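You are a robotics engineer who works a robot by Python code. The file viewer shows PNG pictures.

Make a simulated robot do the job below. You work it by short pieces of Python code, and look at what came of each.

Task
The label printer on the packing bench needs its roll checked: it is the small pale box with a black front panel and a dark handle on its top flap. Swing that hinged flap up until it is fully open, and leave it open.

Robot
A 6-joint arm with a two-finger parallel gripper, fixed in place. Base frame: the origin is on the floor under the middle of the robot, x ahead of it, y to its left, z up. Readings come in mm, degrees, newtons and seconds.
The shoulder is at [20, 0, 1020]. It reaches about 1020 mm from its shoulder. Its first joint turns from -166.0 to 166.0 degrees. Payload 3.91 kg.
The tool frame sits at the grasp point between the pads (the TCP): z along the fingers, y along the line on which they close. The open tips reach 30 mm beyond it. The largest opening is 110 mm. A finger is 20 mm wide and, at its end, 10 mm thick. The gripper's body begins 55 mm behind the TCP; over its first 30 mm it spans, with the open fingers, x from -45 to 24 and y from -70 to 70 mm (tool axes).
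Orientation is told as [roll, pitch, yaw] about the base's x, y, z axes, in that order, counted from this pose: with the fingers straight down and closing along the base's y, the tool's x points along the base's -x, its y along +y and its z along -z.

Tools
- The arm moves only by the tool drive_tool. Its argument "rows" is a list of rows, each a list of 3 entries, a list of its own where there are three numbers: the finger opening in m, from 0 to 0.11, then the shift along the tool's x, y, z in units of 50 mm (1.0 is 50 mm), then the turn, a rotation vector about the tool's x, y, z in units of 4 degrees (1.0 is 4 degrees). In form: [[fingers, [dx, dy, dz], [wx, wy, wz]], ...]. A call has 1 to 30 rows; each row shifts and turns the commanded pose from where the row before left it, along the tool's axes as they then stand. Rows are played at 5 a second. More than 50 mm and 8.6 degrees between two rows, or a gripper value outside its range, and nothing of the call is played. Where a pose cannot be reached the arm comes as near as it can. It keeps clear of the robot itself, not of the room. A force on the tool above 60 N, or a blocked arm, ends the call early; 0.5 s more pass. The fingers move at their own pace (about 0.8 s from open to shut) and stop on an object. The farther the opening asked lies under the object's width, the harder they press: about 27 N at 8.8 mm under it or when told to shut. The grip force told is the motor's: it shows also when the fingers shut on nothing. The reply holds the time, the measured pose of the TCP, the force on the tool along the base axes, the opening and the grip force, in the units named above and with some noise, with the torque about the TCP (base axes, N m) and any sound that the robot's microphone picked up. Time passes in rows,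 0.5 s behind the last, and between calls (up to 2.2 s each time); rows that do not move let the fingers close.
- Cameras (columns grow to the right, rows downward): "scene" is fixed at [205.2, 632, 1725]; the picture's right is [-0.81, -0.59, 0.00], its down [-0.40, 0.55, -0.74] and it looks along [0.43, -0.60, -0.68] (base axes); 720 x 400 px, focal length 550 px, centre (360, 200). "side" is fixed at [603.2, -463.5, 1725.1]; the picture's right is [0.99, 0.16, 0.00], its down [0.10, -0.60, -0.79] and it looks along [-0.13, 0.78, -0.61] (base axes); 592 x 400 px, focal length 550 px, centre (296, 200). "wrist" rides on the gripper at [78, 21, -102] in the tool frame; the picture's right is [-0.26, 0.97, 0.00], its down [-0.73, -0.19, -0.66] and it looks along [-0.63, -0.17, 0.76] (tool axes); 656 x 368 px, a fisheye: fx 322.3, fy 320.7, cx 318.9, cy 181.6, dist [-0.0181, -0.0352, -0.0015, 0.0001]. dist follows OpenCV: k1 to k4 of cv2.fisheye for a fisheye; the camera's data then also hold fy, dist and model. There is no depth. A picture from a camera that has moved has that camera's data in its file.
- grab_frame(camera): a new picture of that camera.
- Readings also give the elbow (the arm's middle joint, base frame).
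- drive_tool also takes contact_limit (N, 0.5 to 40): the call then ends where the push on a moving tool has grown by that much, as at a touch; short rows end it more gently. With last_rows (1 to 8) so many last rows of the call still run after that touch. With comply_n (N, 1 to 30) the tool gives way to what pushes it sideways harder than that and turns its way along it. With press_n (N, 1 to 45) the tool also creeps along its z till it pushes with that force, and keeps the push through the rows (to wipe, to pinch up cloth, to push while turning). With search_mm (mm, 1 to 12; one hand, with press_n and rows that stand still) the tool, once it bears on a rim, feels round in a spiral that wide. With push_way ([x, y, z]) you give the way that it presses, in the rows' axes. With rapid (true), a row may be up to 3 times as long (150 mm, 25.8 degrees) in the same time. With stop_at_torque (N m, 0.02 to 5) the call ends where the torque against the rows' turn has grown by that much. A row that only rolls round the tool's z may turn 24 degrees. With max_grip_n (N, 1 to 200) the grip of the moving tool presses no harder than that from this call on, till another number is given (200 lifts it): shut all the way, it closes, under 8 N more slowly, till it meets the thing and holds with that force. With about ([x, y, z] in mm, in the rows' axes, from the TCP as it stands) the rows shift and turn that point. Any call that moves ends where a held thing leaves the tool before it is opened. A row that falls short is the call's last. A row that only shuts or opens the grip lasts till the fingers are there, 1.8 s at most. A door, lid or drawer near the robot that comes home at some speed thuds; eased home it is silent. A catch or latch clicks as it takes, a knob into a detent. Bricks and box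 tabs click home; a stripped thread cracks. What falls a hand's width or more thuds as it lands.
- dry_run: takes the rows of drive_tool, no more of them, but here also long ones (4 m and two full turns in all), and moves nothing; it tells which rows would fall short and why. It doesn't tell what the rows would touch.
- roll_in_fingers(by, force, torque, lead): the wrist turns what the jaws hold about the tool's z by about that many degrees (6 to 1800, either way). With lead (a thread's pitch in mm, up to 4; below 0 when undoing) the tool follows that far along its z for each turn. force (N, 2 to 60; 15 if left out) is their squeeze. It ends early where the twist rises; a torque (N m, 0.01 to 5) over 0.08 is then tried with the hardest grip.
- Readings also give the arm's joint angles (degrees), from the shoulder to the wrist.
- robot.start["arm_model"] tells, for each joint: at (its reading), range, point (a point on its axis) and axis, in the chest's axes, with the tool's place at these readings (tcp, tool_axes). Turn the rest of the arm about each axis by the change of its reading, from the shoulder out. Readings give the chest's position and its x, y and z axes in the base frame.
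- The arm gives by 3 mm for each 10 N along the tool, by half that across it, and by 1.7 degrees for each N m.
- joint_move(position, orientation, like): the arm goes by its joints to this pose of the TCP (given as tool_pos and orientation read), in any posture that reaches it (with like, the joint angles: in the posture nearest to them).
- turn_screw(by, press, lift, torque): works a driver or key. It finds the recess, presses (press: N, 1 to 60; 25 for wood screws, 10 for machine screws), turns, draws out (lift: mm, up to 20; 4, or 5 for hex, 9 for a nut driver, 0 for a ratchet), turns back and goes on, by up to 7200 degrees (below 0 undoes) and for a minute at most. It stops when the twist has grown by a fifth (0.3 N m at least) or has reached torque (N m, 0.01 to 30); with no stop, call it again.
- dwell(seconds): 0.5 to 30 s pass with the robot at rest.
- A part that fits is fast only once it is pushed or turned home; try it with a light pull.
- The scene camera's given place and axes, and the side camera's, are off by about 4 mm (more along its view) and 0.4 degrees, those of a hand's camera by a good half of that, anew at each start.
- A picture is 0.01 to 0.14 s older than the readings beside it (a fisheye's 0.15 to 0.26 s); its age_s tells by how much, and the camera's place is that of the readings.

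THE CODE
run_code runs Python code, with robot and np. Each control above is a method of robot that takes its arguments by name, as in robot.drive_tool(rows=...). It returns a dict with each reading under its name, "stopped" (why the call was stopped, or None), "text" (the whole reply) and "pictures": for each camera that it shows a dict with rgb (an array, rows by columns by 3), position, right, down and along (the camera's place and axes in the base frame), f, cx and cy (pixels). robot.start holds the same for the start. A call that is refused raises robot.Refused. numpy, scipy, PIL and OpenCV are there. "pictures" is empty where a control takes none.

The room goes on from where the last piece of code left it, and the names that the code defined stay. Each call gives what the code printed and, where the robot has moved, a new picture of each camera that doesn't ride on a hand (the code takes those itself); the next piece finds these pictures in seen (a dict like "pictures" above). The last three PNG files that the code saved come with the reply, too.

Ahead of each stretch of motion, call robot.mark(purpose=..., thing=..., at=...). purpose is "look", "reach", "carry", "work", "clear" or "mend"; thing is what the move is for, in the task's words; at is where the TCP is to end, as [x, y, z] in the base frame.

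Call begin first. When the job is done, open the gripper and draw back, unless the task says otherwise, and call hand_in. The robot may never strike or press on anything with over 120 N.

Request:
begin()

```text
The code runs in /workdir/runs/start0.
time_s: 0.0
tool_pos: [389.2, -140.6, 1270.1]
orientation: [0.0, 0.0, 0.0]
wrist_force: [0.4, 0.7, -0.2]
moment: [0.04, 0.02, -0.01]
finger_gap: 110.0
gripper_force: 0.0
joint angles: [20.7, 3.5, 0.0, 77.4, 0.0, 99.1, -20.7]
elbow: [16.6, 5.0, 1442.6]
chest position: [1.3, 0.1, 1019.0]
chest axes: [[1.0, 0.0002, 0.0], [-0.0002, 1.0, 0.0], [0.0, 0.0, 1.0]]
at 0 s; pictures: scene, side
```

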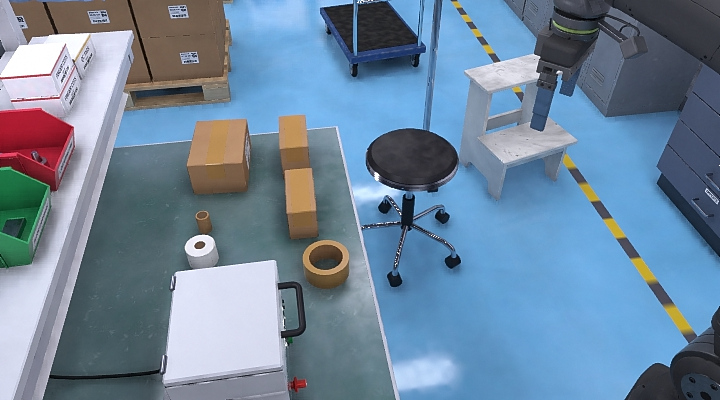

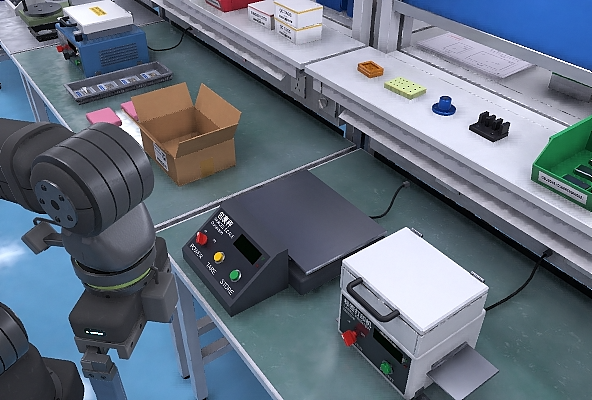

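```python
from PIL import Image
import cv2
print(robot.start.keys())
print(robot.start['arm_model'])
P={}
for c in ['scene','side','wrist']:
    r=robot.grab_frame(camera=c)
    P[c]=r['pictures'][c]
    print(c,{k:v for k,v in P[c].items() if k!='rgb'})
def crop(p,box,s,name):
    im=Image.fromarray(p['rgb']).crop(box); im=im.resize((im.width*s,im.height*s),Image.BICUBIC); im.save(name)
crop(P['scene'],(140,240,340,400),5,'a.png')
crop(P['side'],(320,210,520,400),5,'b.png')
Image.fromarray(P['wrist']['rgb']).save('c.png')
```

```text
dict_keys(['stopped', 'text', 'time_s', 'tool_pos', 'orientation', 'wrist_force', 'moment', 'finger_gap', 'gripper_force', 'joint angles', 'elbow', 'chest position', 'chest axes', 'pictures', 'arm_model'])
{'at': [20.71, 3.48, 0.0, 77.41, 0.0, 99.11, -20.72], 'range': [[-164.0, 164.0], [-84.0, 118.0], [0.0, 0.0], [2.0, 152.0], [-164.0, 164.0], [-115.0, 115.0], [-172.0, 172.0]], 'point': [[20.0, 0.0, -170.0], [20.0, 0.0, 0.0], [27.1, -2.7, 125.8], [15.8, 1.6, 421.0], [138.5, -44.8, 411.7], [389.7, -139.8, 454.8], [389.7, -139.8, 384.8]], 'axis': [[0.0, 0.0, -1.0], [0.3537, 0.9354, 0.0], [0.0, 0.0, 0.0], [0.3537, 0.9354, 0.0], [0.9236, -0.3492, 0.1584], [0.3537, 0.9354, 0.0], [0.0, -0.0001, -1.0]], 'slides': [False, False, False, False, False, False, False], 'tcp': [389.7, -139.8, 249.8], 'tool_axes': [[-1.0, -0.0002, 0.0], [-0.0002, 1.0, -0.0001], [0.0, -0.0001, -1.0]]}
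scene {'position': array([ 205.2,  632. , 1725. ]), 'right': array([-0.8109, -0.5853,  0.    ]), 'down': array([-0.3954,  0.5478, -0.7373]), 'along': array([ 0.4315, -0.5978, -0.6756]), 'f': 549.5, 'cx': 360.0, 'cy': 200.0, 'age_s': 0.03}
side {'position': array([ 603.2, -463.5, 1725.1]), 'right': array([0.9864, 0.1644, 0.    ]), 'down': array([ 0.0998, -0.5988, -0.7947]), 'along': array([-0.1306,  0.7839, -0.607 ]), 'f': 549.5, 'cx': 296.0, 'cy': 200.0, 'age_s': 0.027}
wrist {'position': array([ 312. , -118. , 1372.6]), 'right': array([ 2.574e-01,  9.663e-01, -5.000e-04]), 'down': array([ 0.7298, -0.194 ,  0.6555]), 'along': array([ 0.6334, -0.1691, -0.7552]), 'f': 322.3, 'cx': 318.9, 'cy': 181.6, 'fy': 320.7, 'dist': array([-0.0181, -0.0352, -0.0015,  0.0001]), 'model': 'fisheye', 'age_s': 0.194}
at 0 s; pictures: a.png, b.png, c.png
```

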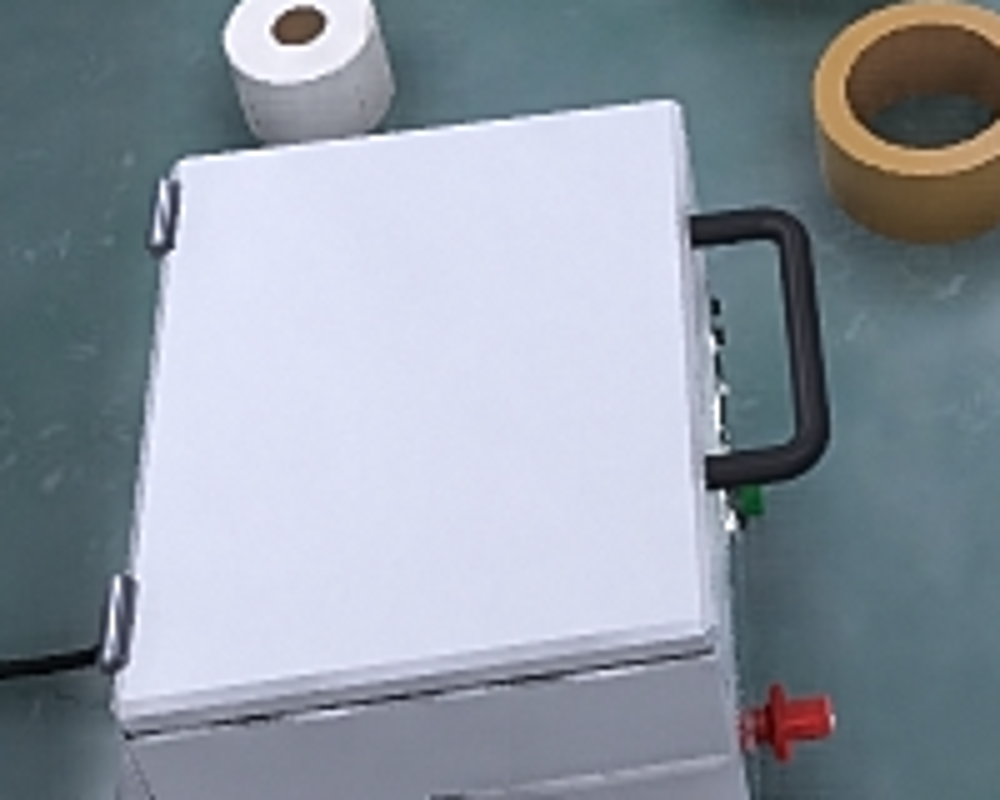

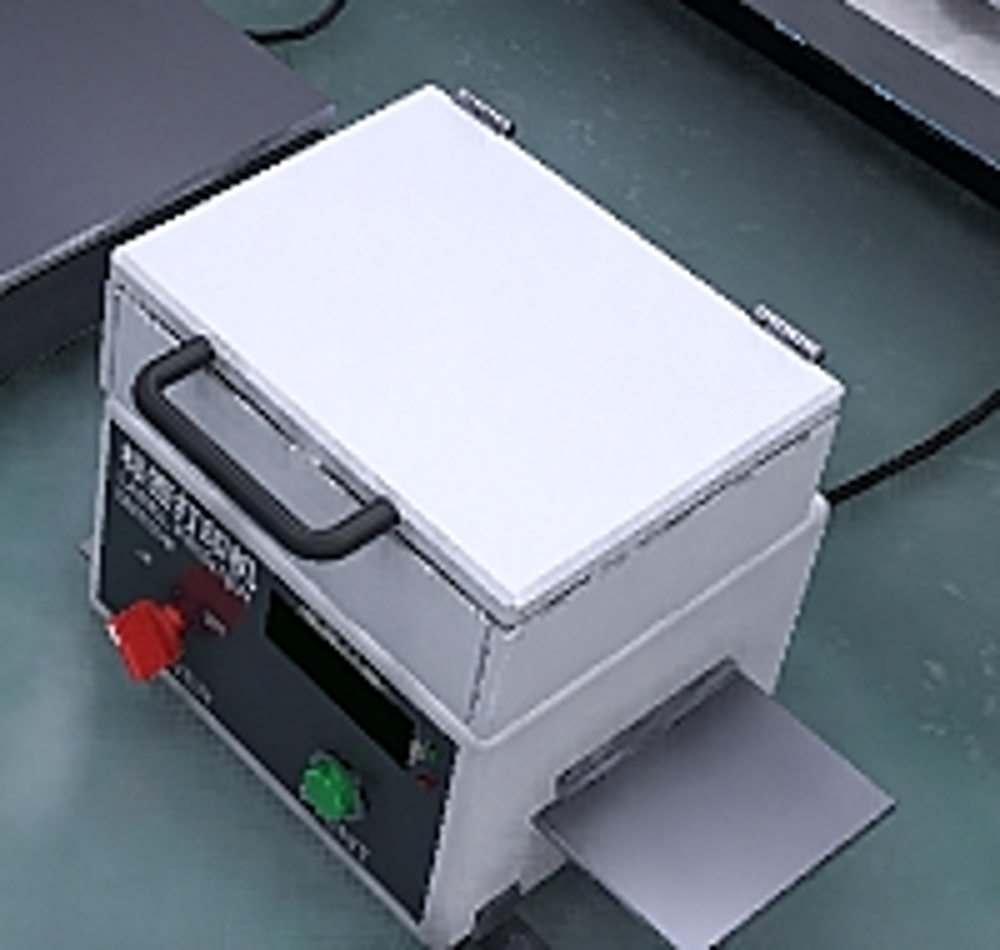

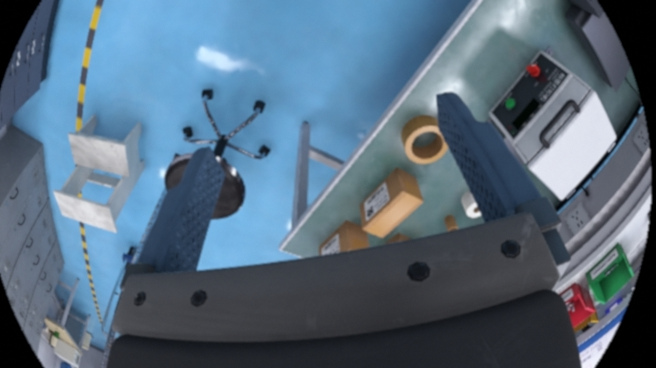

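```python
def ray(p,u,v):
    if p.get('model')=='fisheye':
        K=np.array([[p['f'],0,p['cx']],[0,p['fy'],p['cy']],[0,0,1]])
        x,y=cv2.fisheye.undistortPoints(np.array([[[u,v]]],float),K,np.array(p['dist']))[0,0]
    else:
        x=(u-p['cx'])/p['f'];y=(v-p['cy'])/p['f']
    d=x*p['right']+y*p['down']+p['along'];return np.array(p['position'],float),d/np.linalg.norm(d)
def tri(*rs):
    A=np.zeros((3,3));b=np.zeros(3)
    for o,d in rs:
        M=np.eye(3)-np.outer(d,d);A+=M;b+=M@o
    X=np.linalg.solve(A,b)
    return X,[round(float(np.linalg.norm(np.cross(X-o,d))),1) for o,d in rs]
def proj(p,X):
    X=np.atleast_2d(X)-p['position'];c=np.stack([X@p['right'],X@p['down'],X@p['along']],1)
    if p.get('model')=='fisheye':
        r=np.hypot(c[:,0],c[:,1]);th=np.arctan2(r,c[:,2]);k=p['dist']
        td=th*(1+k[0]*th**2+k[1]*th**4+k[2]*th**6+k[3]*th**8)
        return np.stack([p['cx']+p['f']*td*c[:,0]/r,p['cy']+p['fy']*td*c[:,1]/r],1)
    return np.stack([p['cx']+p['f']*c[:,0]/c[:,2],p['cy']+p['f']*c[:,1]/c[:,2]],1)
pts={'HL':((118,708),(430,85)),'HR':((178,160),(843,385)),'FR':((678,100),(513,603)),'FL':((706,626),(112,252)),
'hingeL':((117,622),(486,112)),'hingeR':((164,215),(789,333)),
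'hbaseL':((706,472),(210,348)),'hbaseR':((692,232),(392,510)),'hcL':((806,458),(146,388)),'hcR':((788,230),(318,545)),'red':((825,715),(130,645))}
X={}
for k,(a,b) in pts.items():
    X[k],e=tri(ray(P['scene'],140+a[0]/5,240+a[1]/5),ray(P['side'],320+b[0]/5,210+b[1]/5))
    print(k,X[k].round(1),e,proj(P['wrist'],X[k]).round(1))
crop(P['wrist'],(470,40,640,210),6,'c.png')
crop(P['side'],(0,0,592,400),2,'b.png')
crop(P['scene'],(0,0,720,400),2,'a.png')
```

```text
HL [689.1 460.7 968.3] [2.1, 2.1] [[614.9 135.8]]
HR [842.8 308.8 968. ] [1.1, 1.1] [[560.2 198.8]]
FR [718.2 183.3 967.9] [0.5, 0.5] [[527.8 167.3]]
FL [565.3 336.7 967.3] [2.0, 2.0] [[593.1  90.2]]
hingeL [711.4 442.9 970.9] [1.3, 1.3] [[609.6 145.4]]
hingeR [824.3 329.7 971.6] [1.0, 1.0] [[569.  192.2]]
hbaseL [606.2 293.6 962.9] [0.6, 0.6] [[576.  109.4]]
hbaseR [676.4 223.  963. ] [0.3, 0.3] [[545.6 145. ]]
hcL [583.9 270.  961.6] [0.7, 0.7] [[569.1  99.8]]
hcR [650.4 202.5 962.5] [0.1, 0.1] [[539.4 135.2]]
red [585.8 275.  803.6] [0.5, 0.5] [[529.6  65.6]]
at 0 s; pictures: c.png, b.png, a.png
```

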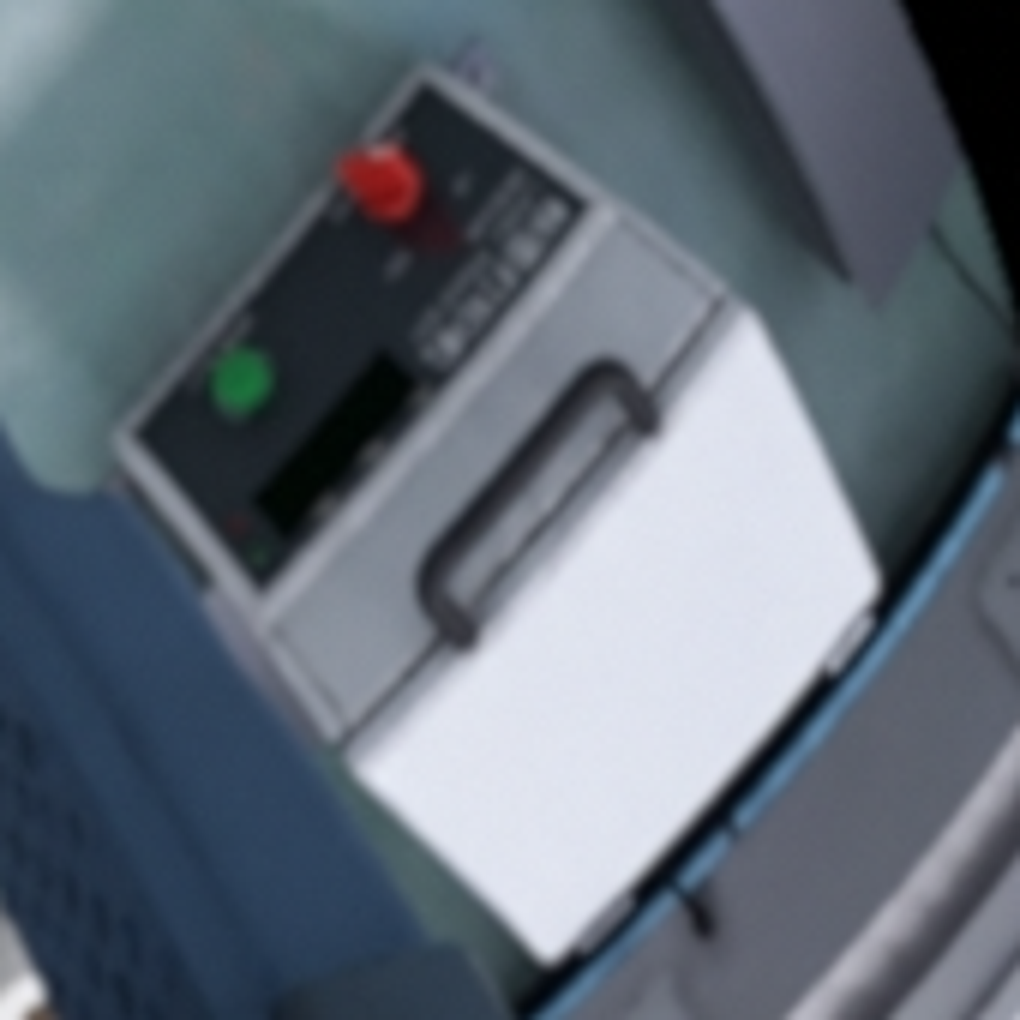

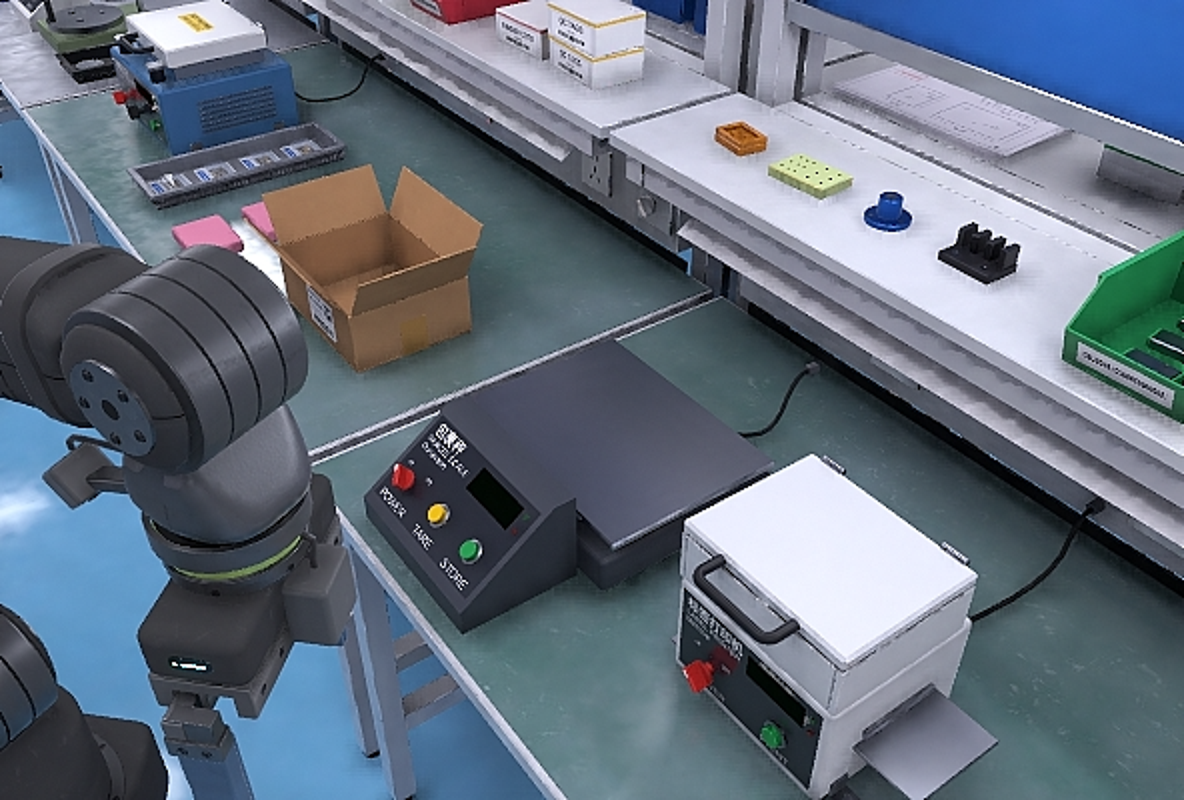

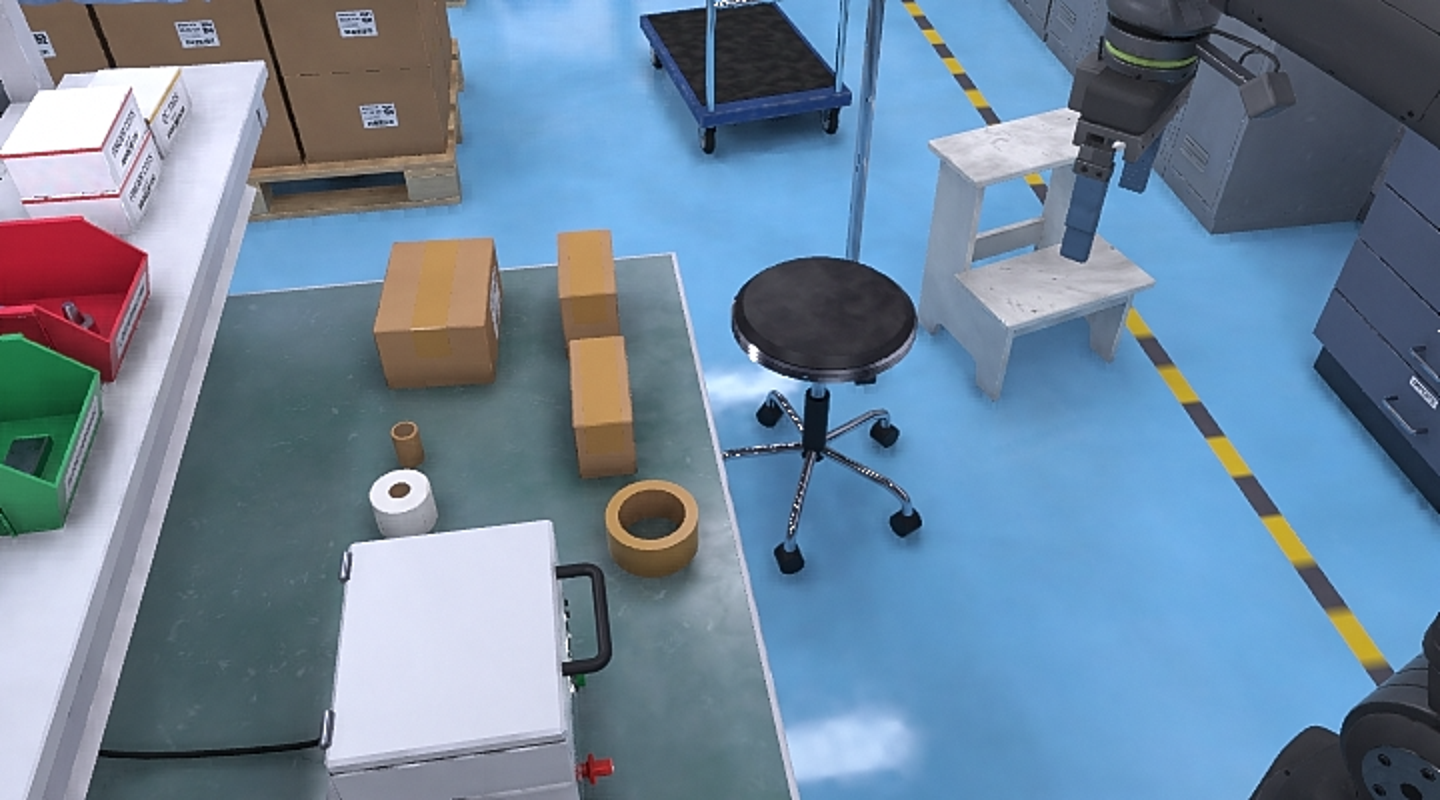

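```python
from scipy.spatial.transform import Rotation as Ro, Slerp
Z=np.array([0,0,1.])
a=(X['HL']-X['HR'])+(X['FL']-X['FR']);a[2]=0;a/=np.linalg.norm(a)
b=np.cross(a,Z);print(a,b)
H=(X['hingeL']+X['hingeR'])/2
def loc(p): return np.array([(p-H)@a,(p-H)@b,p[2]]).round(1)
def linept(r1,r2):
    # line parallel to a, seen by two rays
    o1,d1=r1;o2,d2=r2
    f=lambda v:np.array([v@b,v[2]])
    t=np.linalg.solve(np.stack([f(d1),-f(d2)],1),f(o2-o1));return loc(o1+t[0]*d1)
print('shelf edge',linept(ray(P['scene'],60,240),ray(P['side'],500,181)))
print('bar',linept(ray(P['scene'],140+804/5,240+340/5),ray(P['side'],320+226/5,210+473/5)))
print('bench edge',linept(ray(P['scene'],376,300),ray(P['side'],250,365)))
R0=np.diag([-1.,1,-1])
def Rof(r): return Ro.from_euler('xyz',r['orientation'],degrees=True).as_matrix()@R0
def Ral(al):
    al=np.radians(al);z=np.cos(al)*b-np.sin(al)*Z
    return np.stack([a,np.cross(z,a),z],1)
def mkrows(p,R,poses):
    rows=[]
    for g,q,S in poses:
        rows.append([float(g),(R.T@(q-p)/50).tolist(),(Ro.from_matrix(R.T@S).as_rotvec(degrees=True)/4).tolist()]);p,R=q,S
    return rows
B0=H-215*b;B0[2]=962
def barat(th):
    return H+Ro.from_rotvec(a*np.radians(th)).apply(B0-H)
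print(B0,barat(90),barat(110))
Rg=Ral(28)
p0=np.array(robot.start['tool_pos']);Rs=Rof(robot.start)
poses=[(0.045,B0-80*Rg[:,2],Rg),(0.045,B0-12*Rg[:,2],Rg)]+[(0.0,barat(t)-12*Rg[:,2],Rg) for t in range(10,131,10)]
print(robot.dry_run(rows=mkrows(p0,Rs,poses))['text'])
```

```text
[-0.70859909  0.70561131  0.        ] [ 0.70561131  0.70859909 -0.        ]
shelf edge [-118.4  161.9 1068.7]
bar [  -1.2 -214.8  958.8]
bench edge [-164.2 -379.6  733.9]
[616.13777406 233.95593371 962.        ] [ 761.29713394  379.72994424 1186.27858179] [ 813.57862638  432.23281306 1176.48595713]
every row is in reach
at 0 s; pictures: scene, side
```

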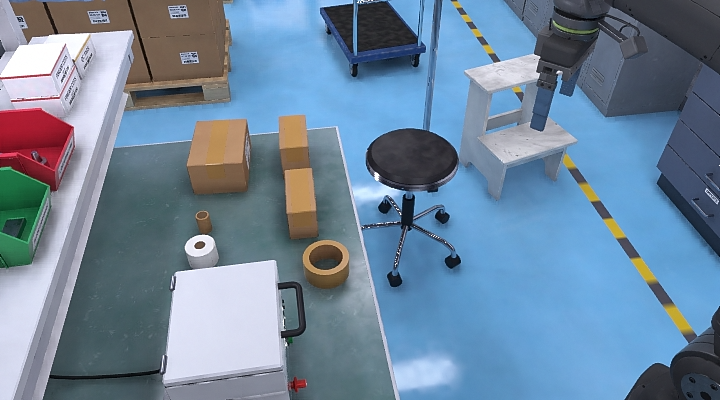

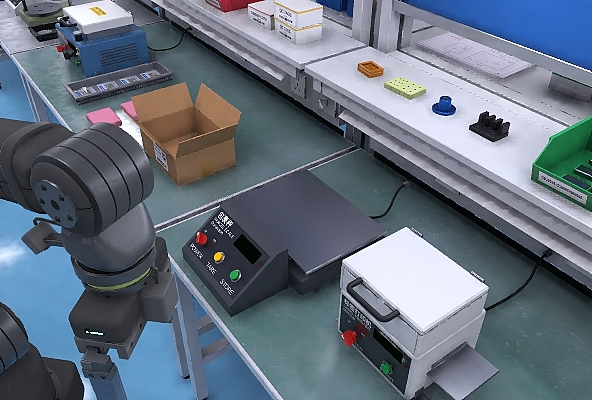

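```python
pre=B0-75*Rg[:,2]
sl=Slerp([0,1],Ro.from_matrix([Rs,Rg]))
N=20;poses=[]
c1=pre-70*Rg[:,2]
for i in range(1,N+1):
    t=i/N;s=t*t*(3-2*t)
    m=p0+(c1-p0)*0.45
    q=(1-s)**3*p0+3*s*(1-s)**2*m+3*s*s*(1-s)*c1+s**3*pre
    poses.append((0.11 if i<6 else 0.044,q,sl(s).as_matrix()))
rows=mkrows(p0,Rs,poses)
print(max(np.linalg.norm(r[1]) for r in rows)*50,max(np.linalg.norm(r[2]) for r in rows)*4)
d=robot.dry_run(rows=rows)['text'];print(d)
if 'every row is in reach' in d and max(np.linalg.norm(r[1]) for r in rows)<1:
    robot.mark(purpose='reach',thing='dark handle on the top flap of the label printer',at=(B0-12*Rg[:,2]).tolist())
    r=robot.drive_tool(rows=rows);print(r['text'])
    W=robot.grab_frame(camera='wrist')['pictures']['wrist']
    crop(W,(0,0,656,368),2,'c.png')
    print(proj(W,np.array([B0,X['hbaseL'],X['hbaseR'],X['hingeL'],X['hingeR'],X['FL'],X['FR']]))*2)
```

```text
39.57292952083392 5.621540506500516
every row is in reach
time_s: 4.5
tool_pos: [570.4, 188.1, 996.1]
orientation: [62.0, -0.1, -44.9]
wrist_force: [0.3, -1.6, 0.4]
moment: [0.02, 0.0, -0.01]
finger_gap: 44.0
gripper_force: 0.1
joint angles: [-8.1, 28.3, 0.0, 108.2, 109.8, 34.2, -43.0]
elbow: [191.5, 24.8, 1402.5]
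joints allow a turn about the tool's z of: [210.0, -130.0]
chest position: [1.3, 0.1, 1019.0]
chest axes: [[1.0, 0.0, 0.0], [0.0, 1.0, 0.0], [0.0, 0.0, 1.0]]
[[ 633.5287197   181.24260993]
 [ 647.049374     -3.65949416]
 [ 713.28099206  254.98804959]
 [ 795.065045   -117.36501985]
 [ 843.718286    134.59618722]
 [ 611.08792263 -170.51328157]
 [ 749.75649966  365.96378329]]
at 4 s; pictures: scene, side, c.png
```

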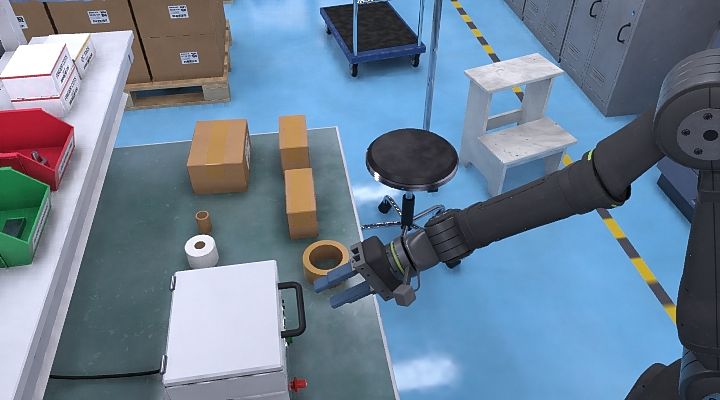

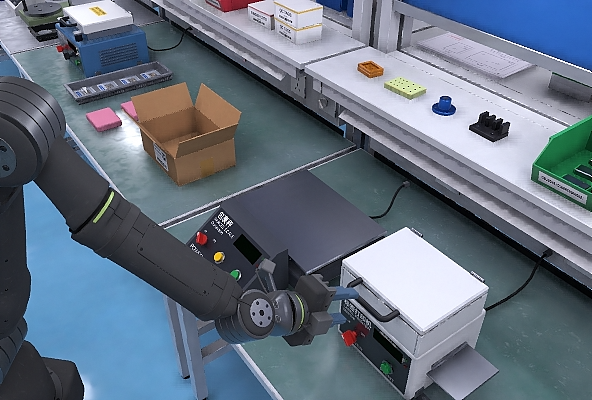

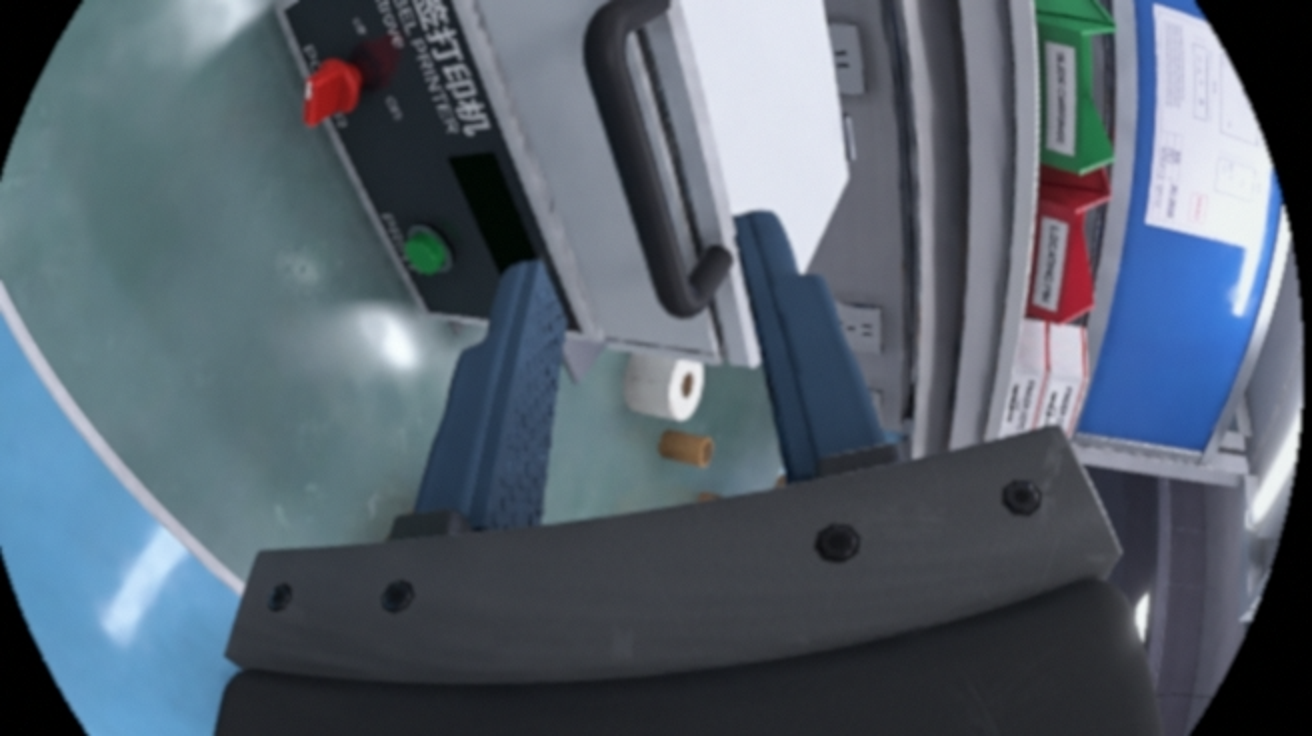

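```python
from PIL import ImageDraw
def over(p,box,s,name,segs):
    im=Image.fromarray(p['rgb']).crop(box); im=im.resize((im.width*s,im.height*s),Image.BICUBIC)
    d=ImageDraw.Draw(im)
    for A,B,c in segs:
        uv=(proj(p,np.linspace(A,B,12))-np.array(box[:2]))*s
        d.line([tuple(x) for x in uv],fill=c,width=1)
    im.save(name)
r=robot.grab_frame(camera='wrist');W=r['pictures']['wrist'];print(r['text'])
def fing(r):
    p=np.array(r['tool_pos']);R=Rof(r);g=r['finger_gap']/2;S=[]
    for s in(-1,1):
        T=lambda x,y,z:p+R@np.array([x,s*y,z])
        S+=[(T(10,g,30),T(-10,g,30),'yellow'),(T(10,g,30),T(10,g+10,30),'yellow'),(T(10,g,30),T(10,g,-30),'yellow'),(T(-10,g,30),T(-10,g,-30),'yellow'),(T(10,g+10,30),T(10,g+10,0),'yellow')]
    return S
rr=dict(tool_pos=[570.4,188.1,996.1],orientation=[62,-.1,-44.9],finger_gap=44)
segs=fing(rr)+[(B0-45*a,B0+45*a,'red')]+[(X[i],X[j],'red') for i,j in [('HL','HR'),('HR','FR'),('FR','FL'),('FL','HL'),('hingeL','hingeR')]]
over(W,(200,0,460,260),4,'c.png',segs)
over(seen['scene'],(240,240,400,360),6,'a.png',segs)
over(seen['side'],(290,240,450,360),6,'b.png',segs)
for nm,pp in [('scene',(140+804/5,240+340/5)),('side',(320+226/5,210+473/5))]:
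    print(linept(ray(W,325,90.5),ray(P[nm],*pp)))
print(linept(ray(W,325,90.5),ray(P['wrist'],470+512/6,40+470/6)))
```

```text
taken
[  -0.  -214.9  967.6]
[   5.4 -224.9  974.2]
[   2.6 -219.8  970.8]
at 4 s; pictures: c.png, a.png, b.png
```

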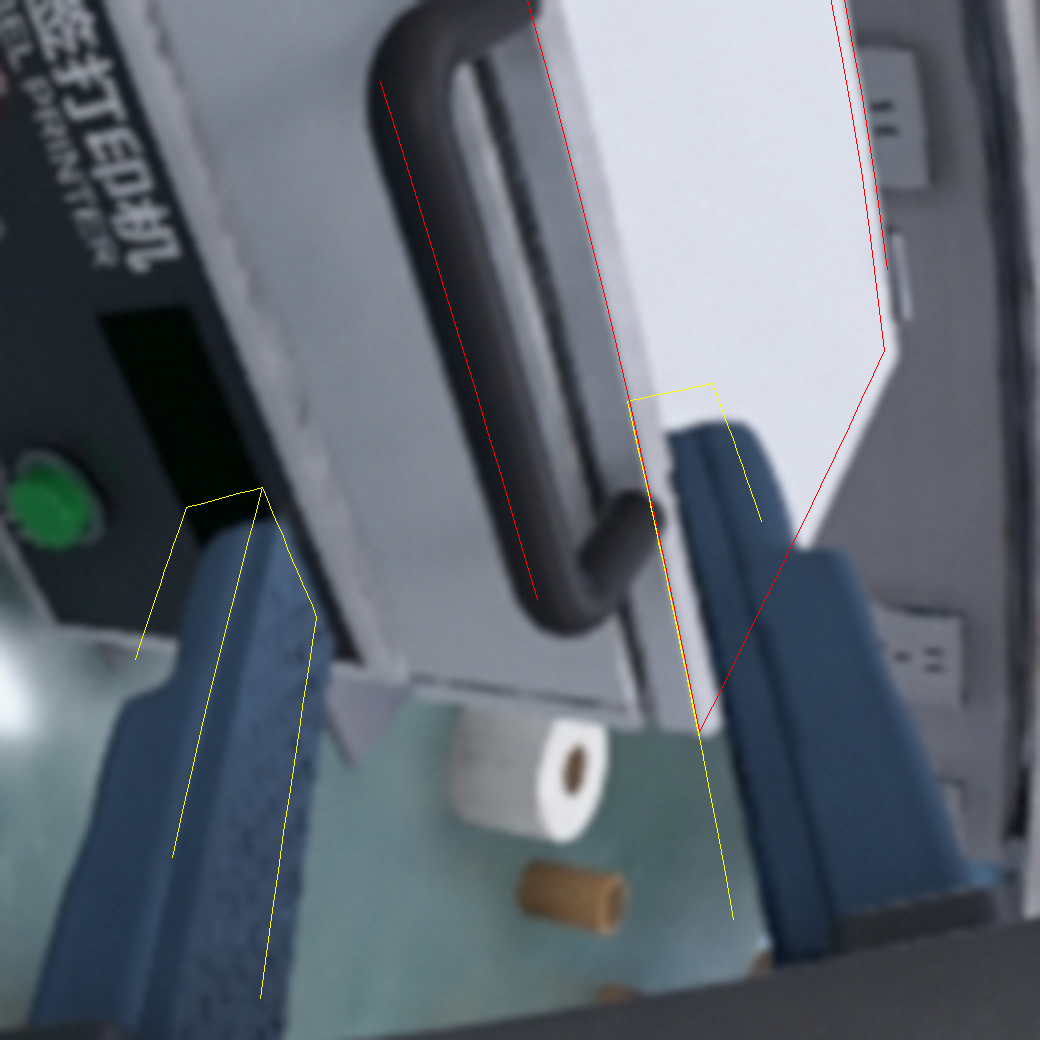

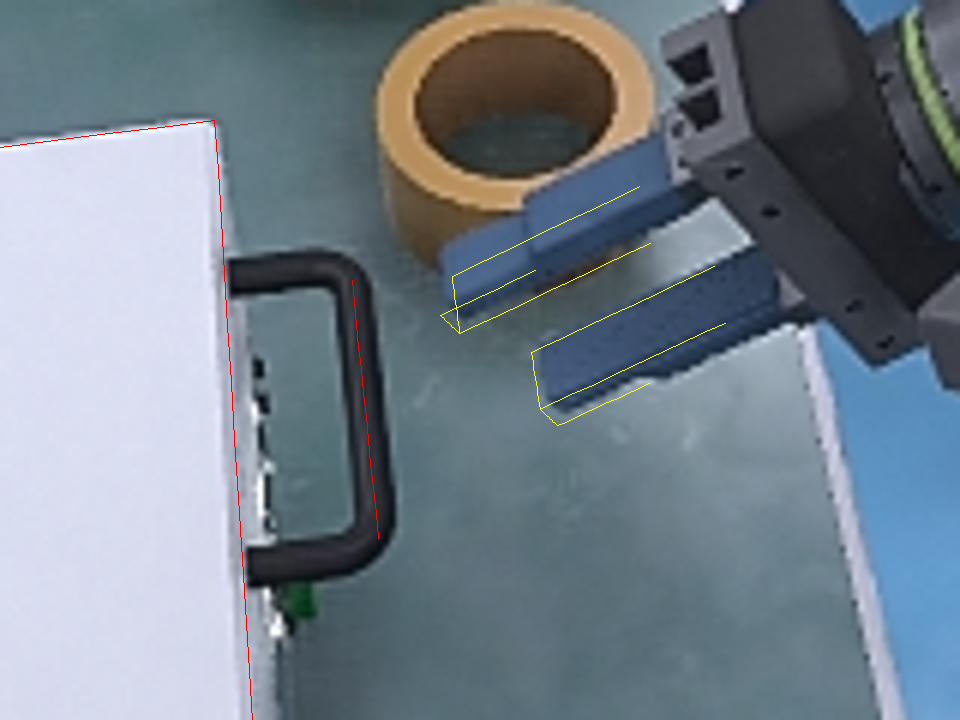

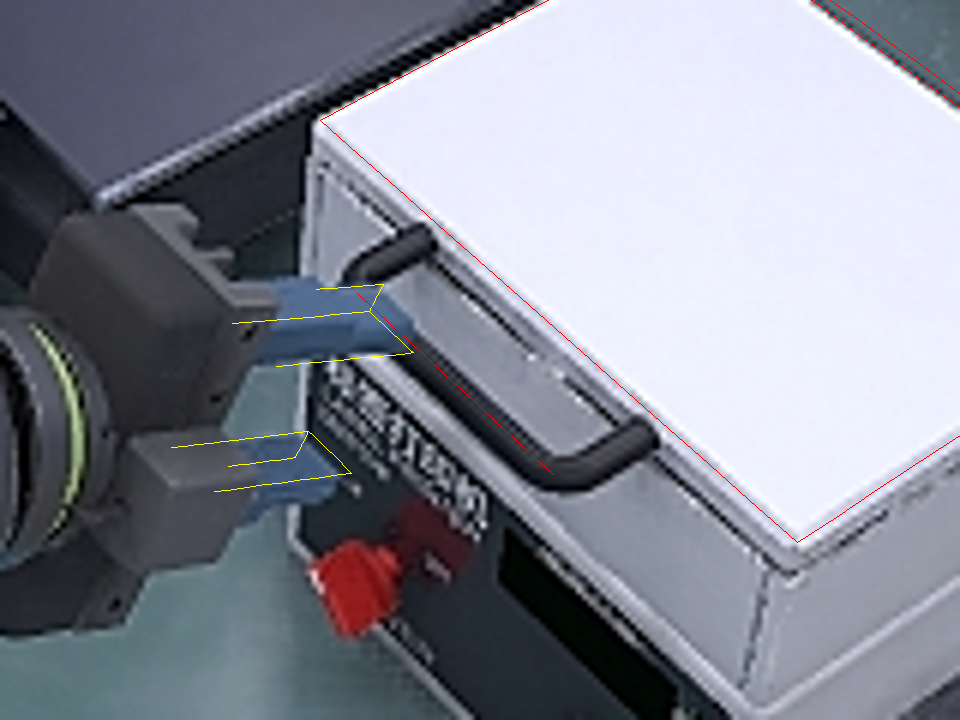

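```python
B0[2]=964;H[2]=973
def pose(r): return np.array(r['tool_pos'],float),Rof(r)
p,R=pose(rr)
G=B0-12*Rg[:,2]
robot.mark(purpose='reach',thing='dark handle on the top flap of the label printer',at=G.tolist())
poses=[(0.044,p+(G-p)*s,Rg) for s in (0.12,0.33,0.56,0.77,0.92,1.0)]+[(0.044,G,Rg),(0.0,G,Rg)]
r=robot.drive_tool(rows=mkrows(p,R,poses),max_grip_n=16);print(r['text']);print(G)
W=robot.grab_frame(camera='wrist')['pictures']['wrist'];crop(W,(0,0,656,368),2,'c.png')
crop(robot.grab_frame(camera='scene')['pictures']['scene'],(240,240,400,360),6,'a.png')
```

```text
time_s: 7.9
tool_pos: [607.5, 226.2, 970.2]
orientation: [61.7, 0.0, -44.9]
wrist_force: [-3.5, -0.9, 0.0]
mean force: [-1.04, -0.65, -0.29]
moment: [-0.19, -0.13, -0.04]
finger_gap: 11.8
gripper_force: 16.7
joint angles: [-12.1, 35.5, 0.0, 101.4, 114.2, 31.7, -45.0]
elbow: [233.0, 45.8, 1379.9]
joints allow a turn about the tool's z of: [210.0, -120.0]
chest position: [1.3, 0.1, 1019.0]
chest axes: [[1.0, 0.0, 0.0], [0.0, 1.0, 0.0], [0.0, 0.0, 1.0]]
[608.66156034 226.44806333 969.63365875]
at 8 s; pictures: scene, side, c.png, a.png
```

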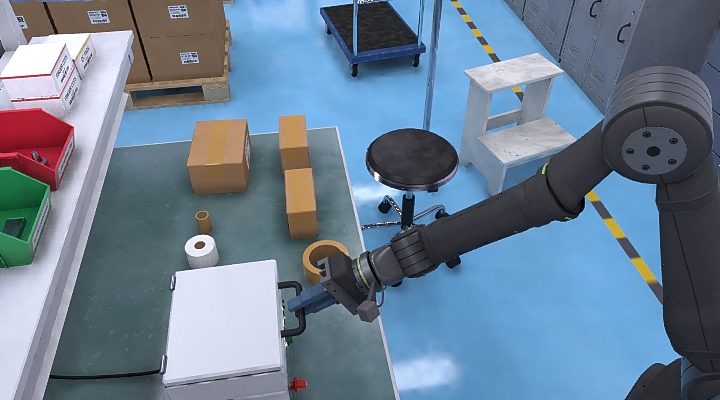

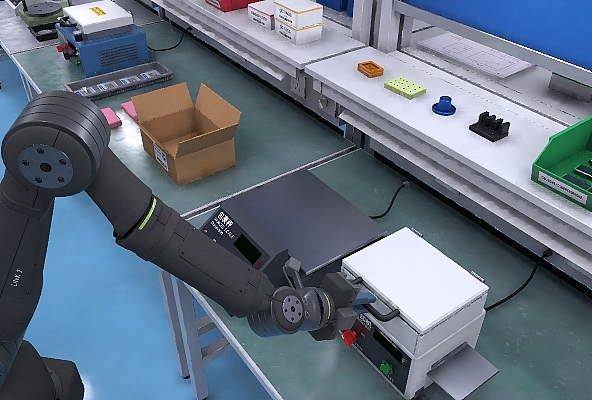

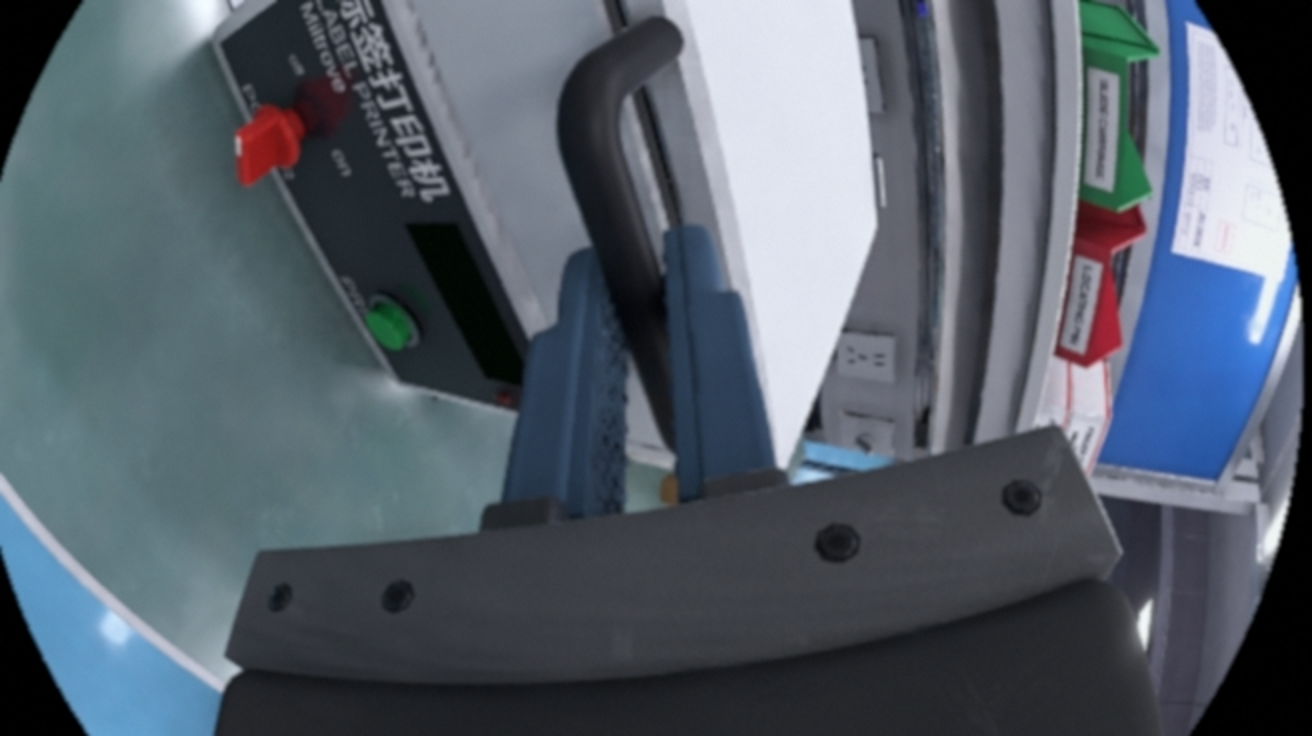

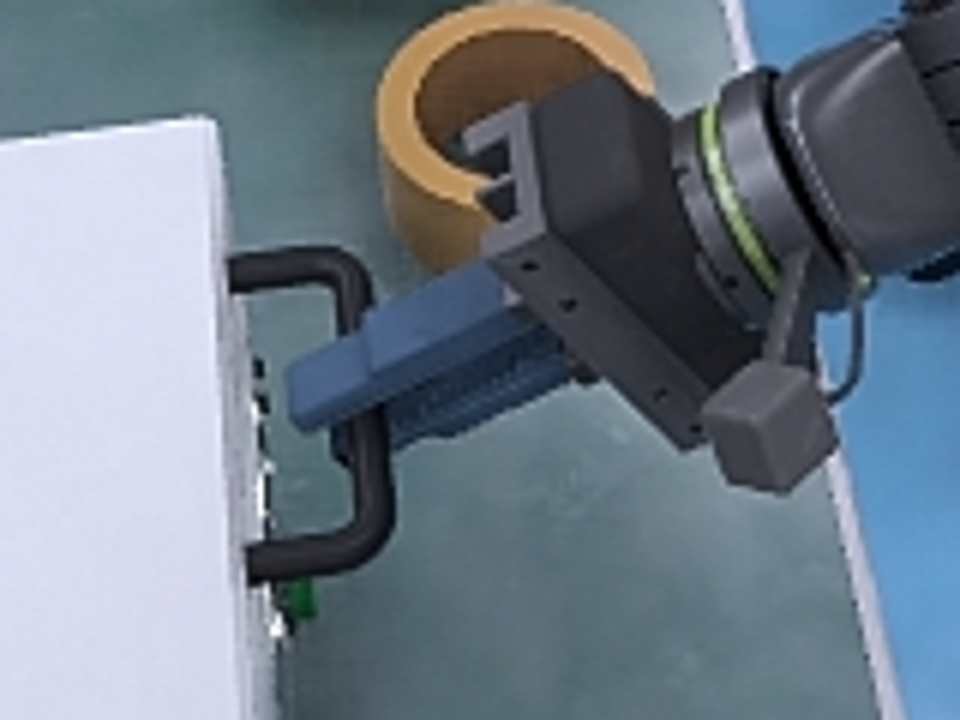

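```python
def tcpat(t): return barat(t)-12*Rg[:,2]
def rep(r):
    print(r['text'])
    p,R=pose(r);v=p+12*R[:,2]-H;v0=B0-H
    th=np.degrees(np.arctan2(v[2],-v@b)-np.arctan2(v0[2],-v0@b))
    F=np.array(r.get('mean force',r['wrist_force']));u=v-(v@a)*a;rad=np.linalg.norm(u);u/=rad
    print('angle',round(th,1),'radius',round(rad,1),'F rad,tan,axial',round(F@u,1),round(F@np.cross(a,u),1),round(F@a,1))
    W=robot.grab_frame(camera='wrist')['pictures']['wrist'];crop(W,(0,0,656,368),2,'c.png')
    return th
robot.mark(purpose='work',thing='hinged top flap of the label printer',at=tcpat(45).tolist())
poses=[(0.0,tcpat(t),Rg) for t in (1,3,6,10,14,18,22,26,30,34,38,42,45)]
r=robot.drive_tool(rows=mkrows(G,Rg,poses));rep(r);print(tcpat(45))
```

```text
time_s: 10.9
tool_pos: [647.2, 267.7, 1123.1]
orientation: [61.9, 0.1, -45.1]
wrist_force: [0.1, 0.6, -2.3]
moment: [-0.05, 0.1, -0.1]
finger_gap: 11.8
gripper_force: 16.6
joint angles: [-15.5, 27.0, 0.0, 86.5, 73.9, 27.0, 3.0]
elbow: [175.4, 42.9, 1407.5]
joints allow a turn about the tool's z of: [170.0, -170.0]
chest position: [1.4, 0.1, 1019.0]
chest axes: [[1.0, 0.0, -0.0001], [0.0, 1.0, 0.0], [0.0001, 0.0, 1.0]]
angle 44.7 radius 214.5 F rad,tan,axial -1.9 -1.4 0.4
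[ 648.60486268  266.56049825 1124.29765568]
at 11 s; pictures: scene, side, c.png
```

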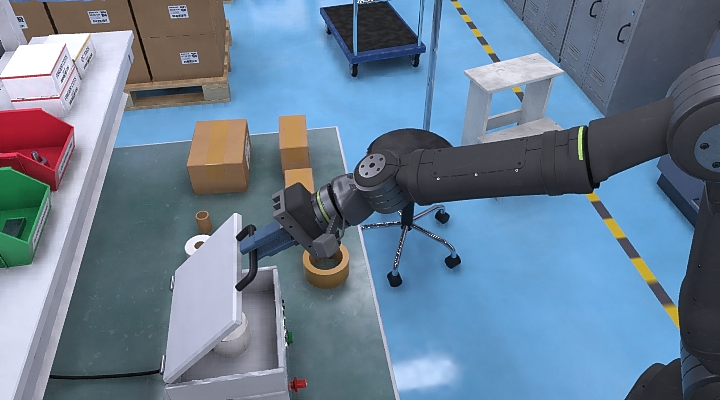

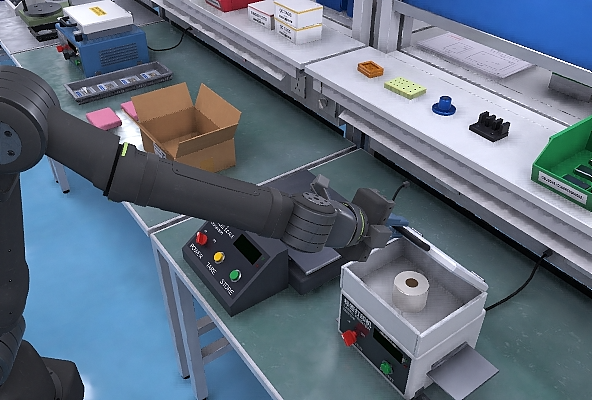

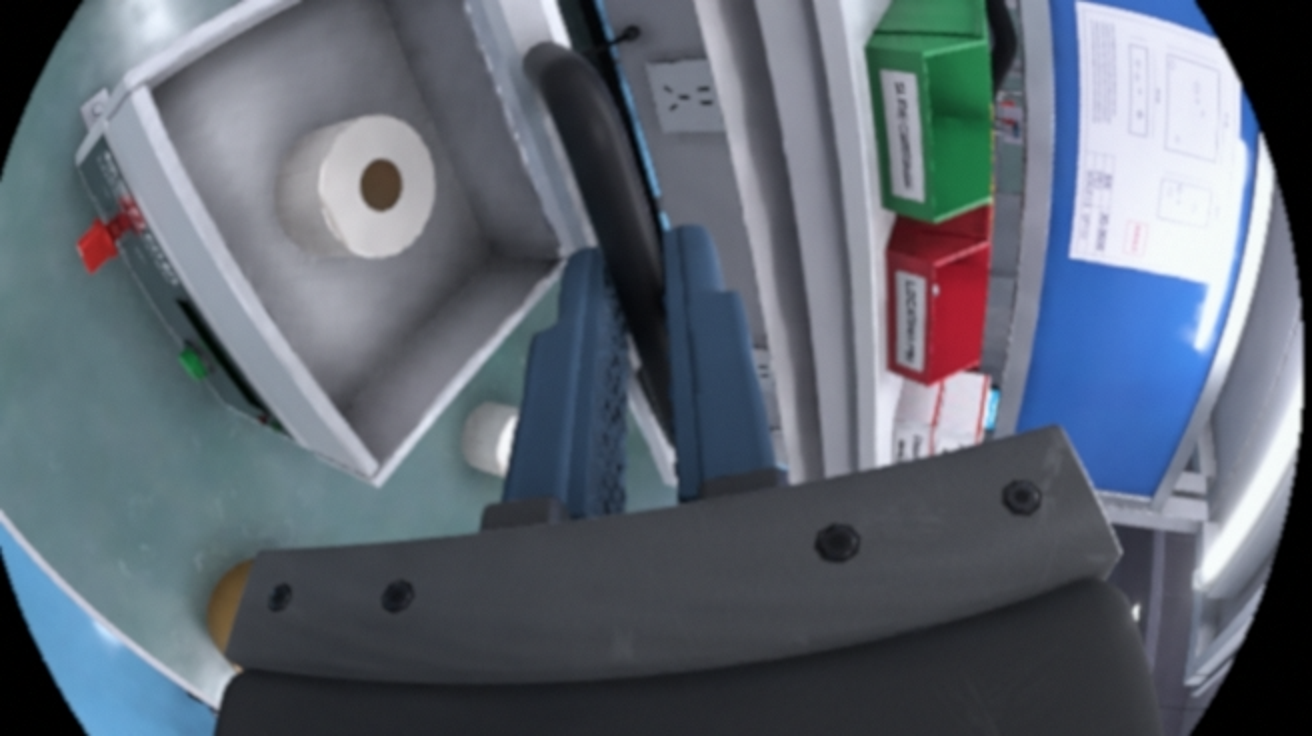

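```python
robot.mark(purpose='work',thing='hinged top flap of the label printer',at=tcpat(80).tolist())
poses=[(0.0,tcpat(t),Rg) for t in (48,52,56,60,64,68,72,75.5,78,80)]
r=robot.drive_tool(rows=mkrows(tcpat(45),Rg,poses));rep(r);print(tcpat(80))
if r['stopped'] is None and np.linalg.norm(r['wrist_force'])<7:
    robot.mark(purpose='work',thing='hinged top flap of the label printer',at=tcpat(110).tolist())
    poses=[(0.0,tcpat(t),Rg) for t in np.linspace(80,116,31)[1:]]
    r=robot.drive_tool(rows=mkrows(tcpat(80),Rg,poses),contact_limit=6);rep(r)
```

```text
time_s: 13.3
tool_pos: [727.3, 347.0, 1188.4]
orientation: [61.9, 0.3, -45.2]
wrist_force: [-0.5, -1.1, -3.4]
moment: [-0.02, 0.21, -0.23]
finger_gap: 11.8
gripper_force: 16.6
joint angles: [-20.6, 36.7, 0.0, 61.8, 46.2, 30.2, 36.3]
elbow: [233.7, 82.3, 1372.9]
joints allow a turn about the tool's z of: [130.0, -200.0]
chest position: [1.3, 0.1, 1019.0]
chest axes: [[1.0, 0.0, -0.0001], [0.0, 1.0, 0.0], [0.0001, 0.0, 1.0]]
angle 80.1 radius 214.7 F rad,tan,axial -3.1 -1.8 -0.4
[ 727.7704236   346.0612712  1188.80449205]
time_s: 15.9
tool_pos: [755.2, 374.1, 1193.4]
orientation: [61.2, 0.5, -45.3]
wrist_force: [1.2, -0.1, -7.9]
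moment: [-0.03, 0.18, -0.07]
finger_gap: 11.8
gripper_force: 17.1
joint angles: [-22.1, 42.0, 0.0, 52.3, 39.2, 32.6, 44.5]
elbow: [262.1, 97.0, 1355.0]
joints allow a turn about the tool's z of: [130.0, -210.0]
chest position: [1.5, 0.2, 1019.0]
chest axes: [[1.0, 0.0, -0.0002], [0.0, 1.0, -0.0001], [0.0002, 0.0001, 1.0]]
stopped in row 11: the force on the tool changed by as much as was asked; the commanded pose now lies on the row's line, as far along as the tool got
angle 90.5 radius 214.7 F rad,tan,axial -7.9 0.5 -0.9
at 16 s; pictures: scene, side, c.png
```

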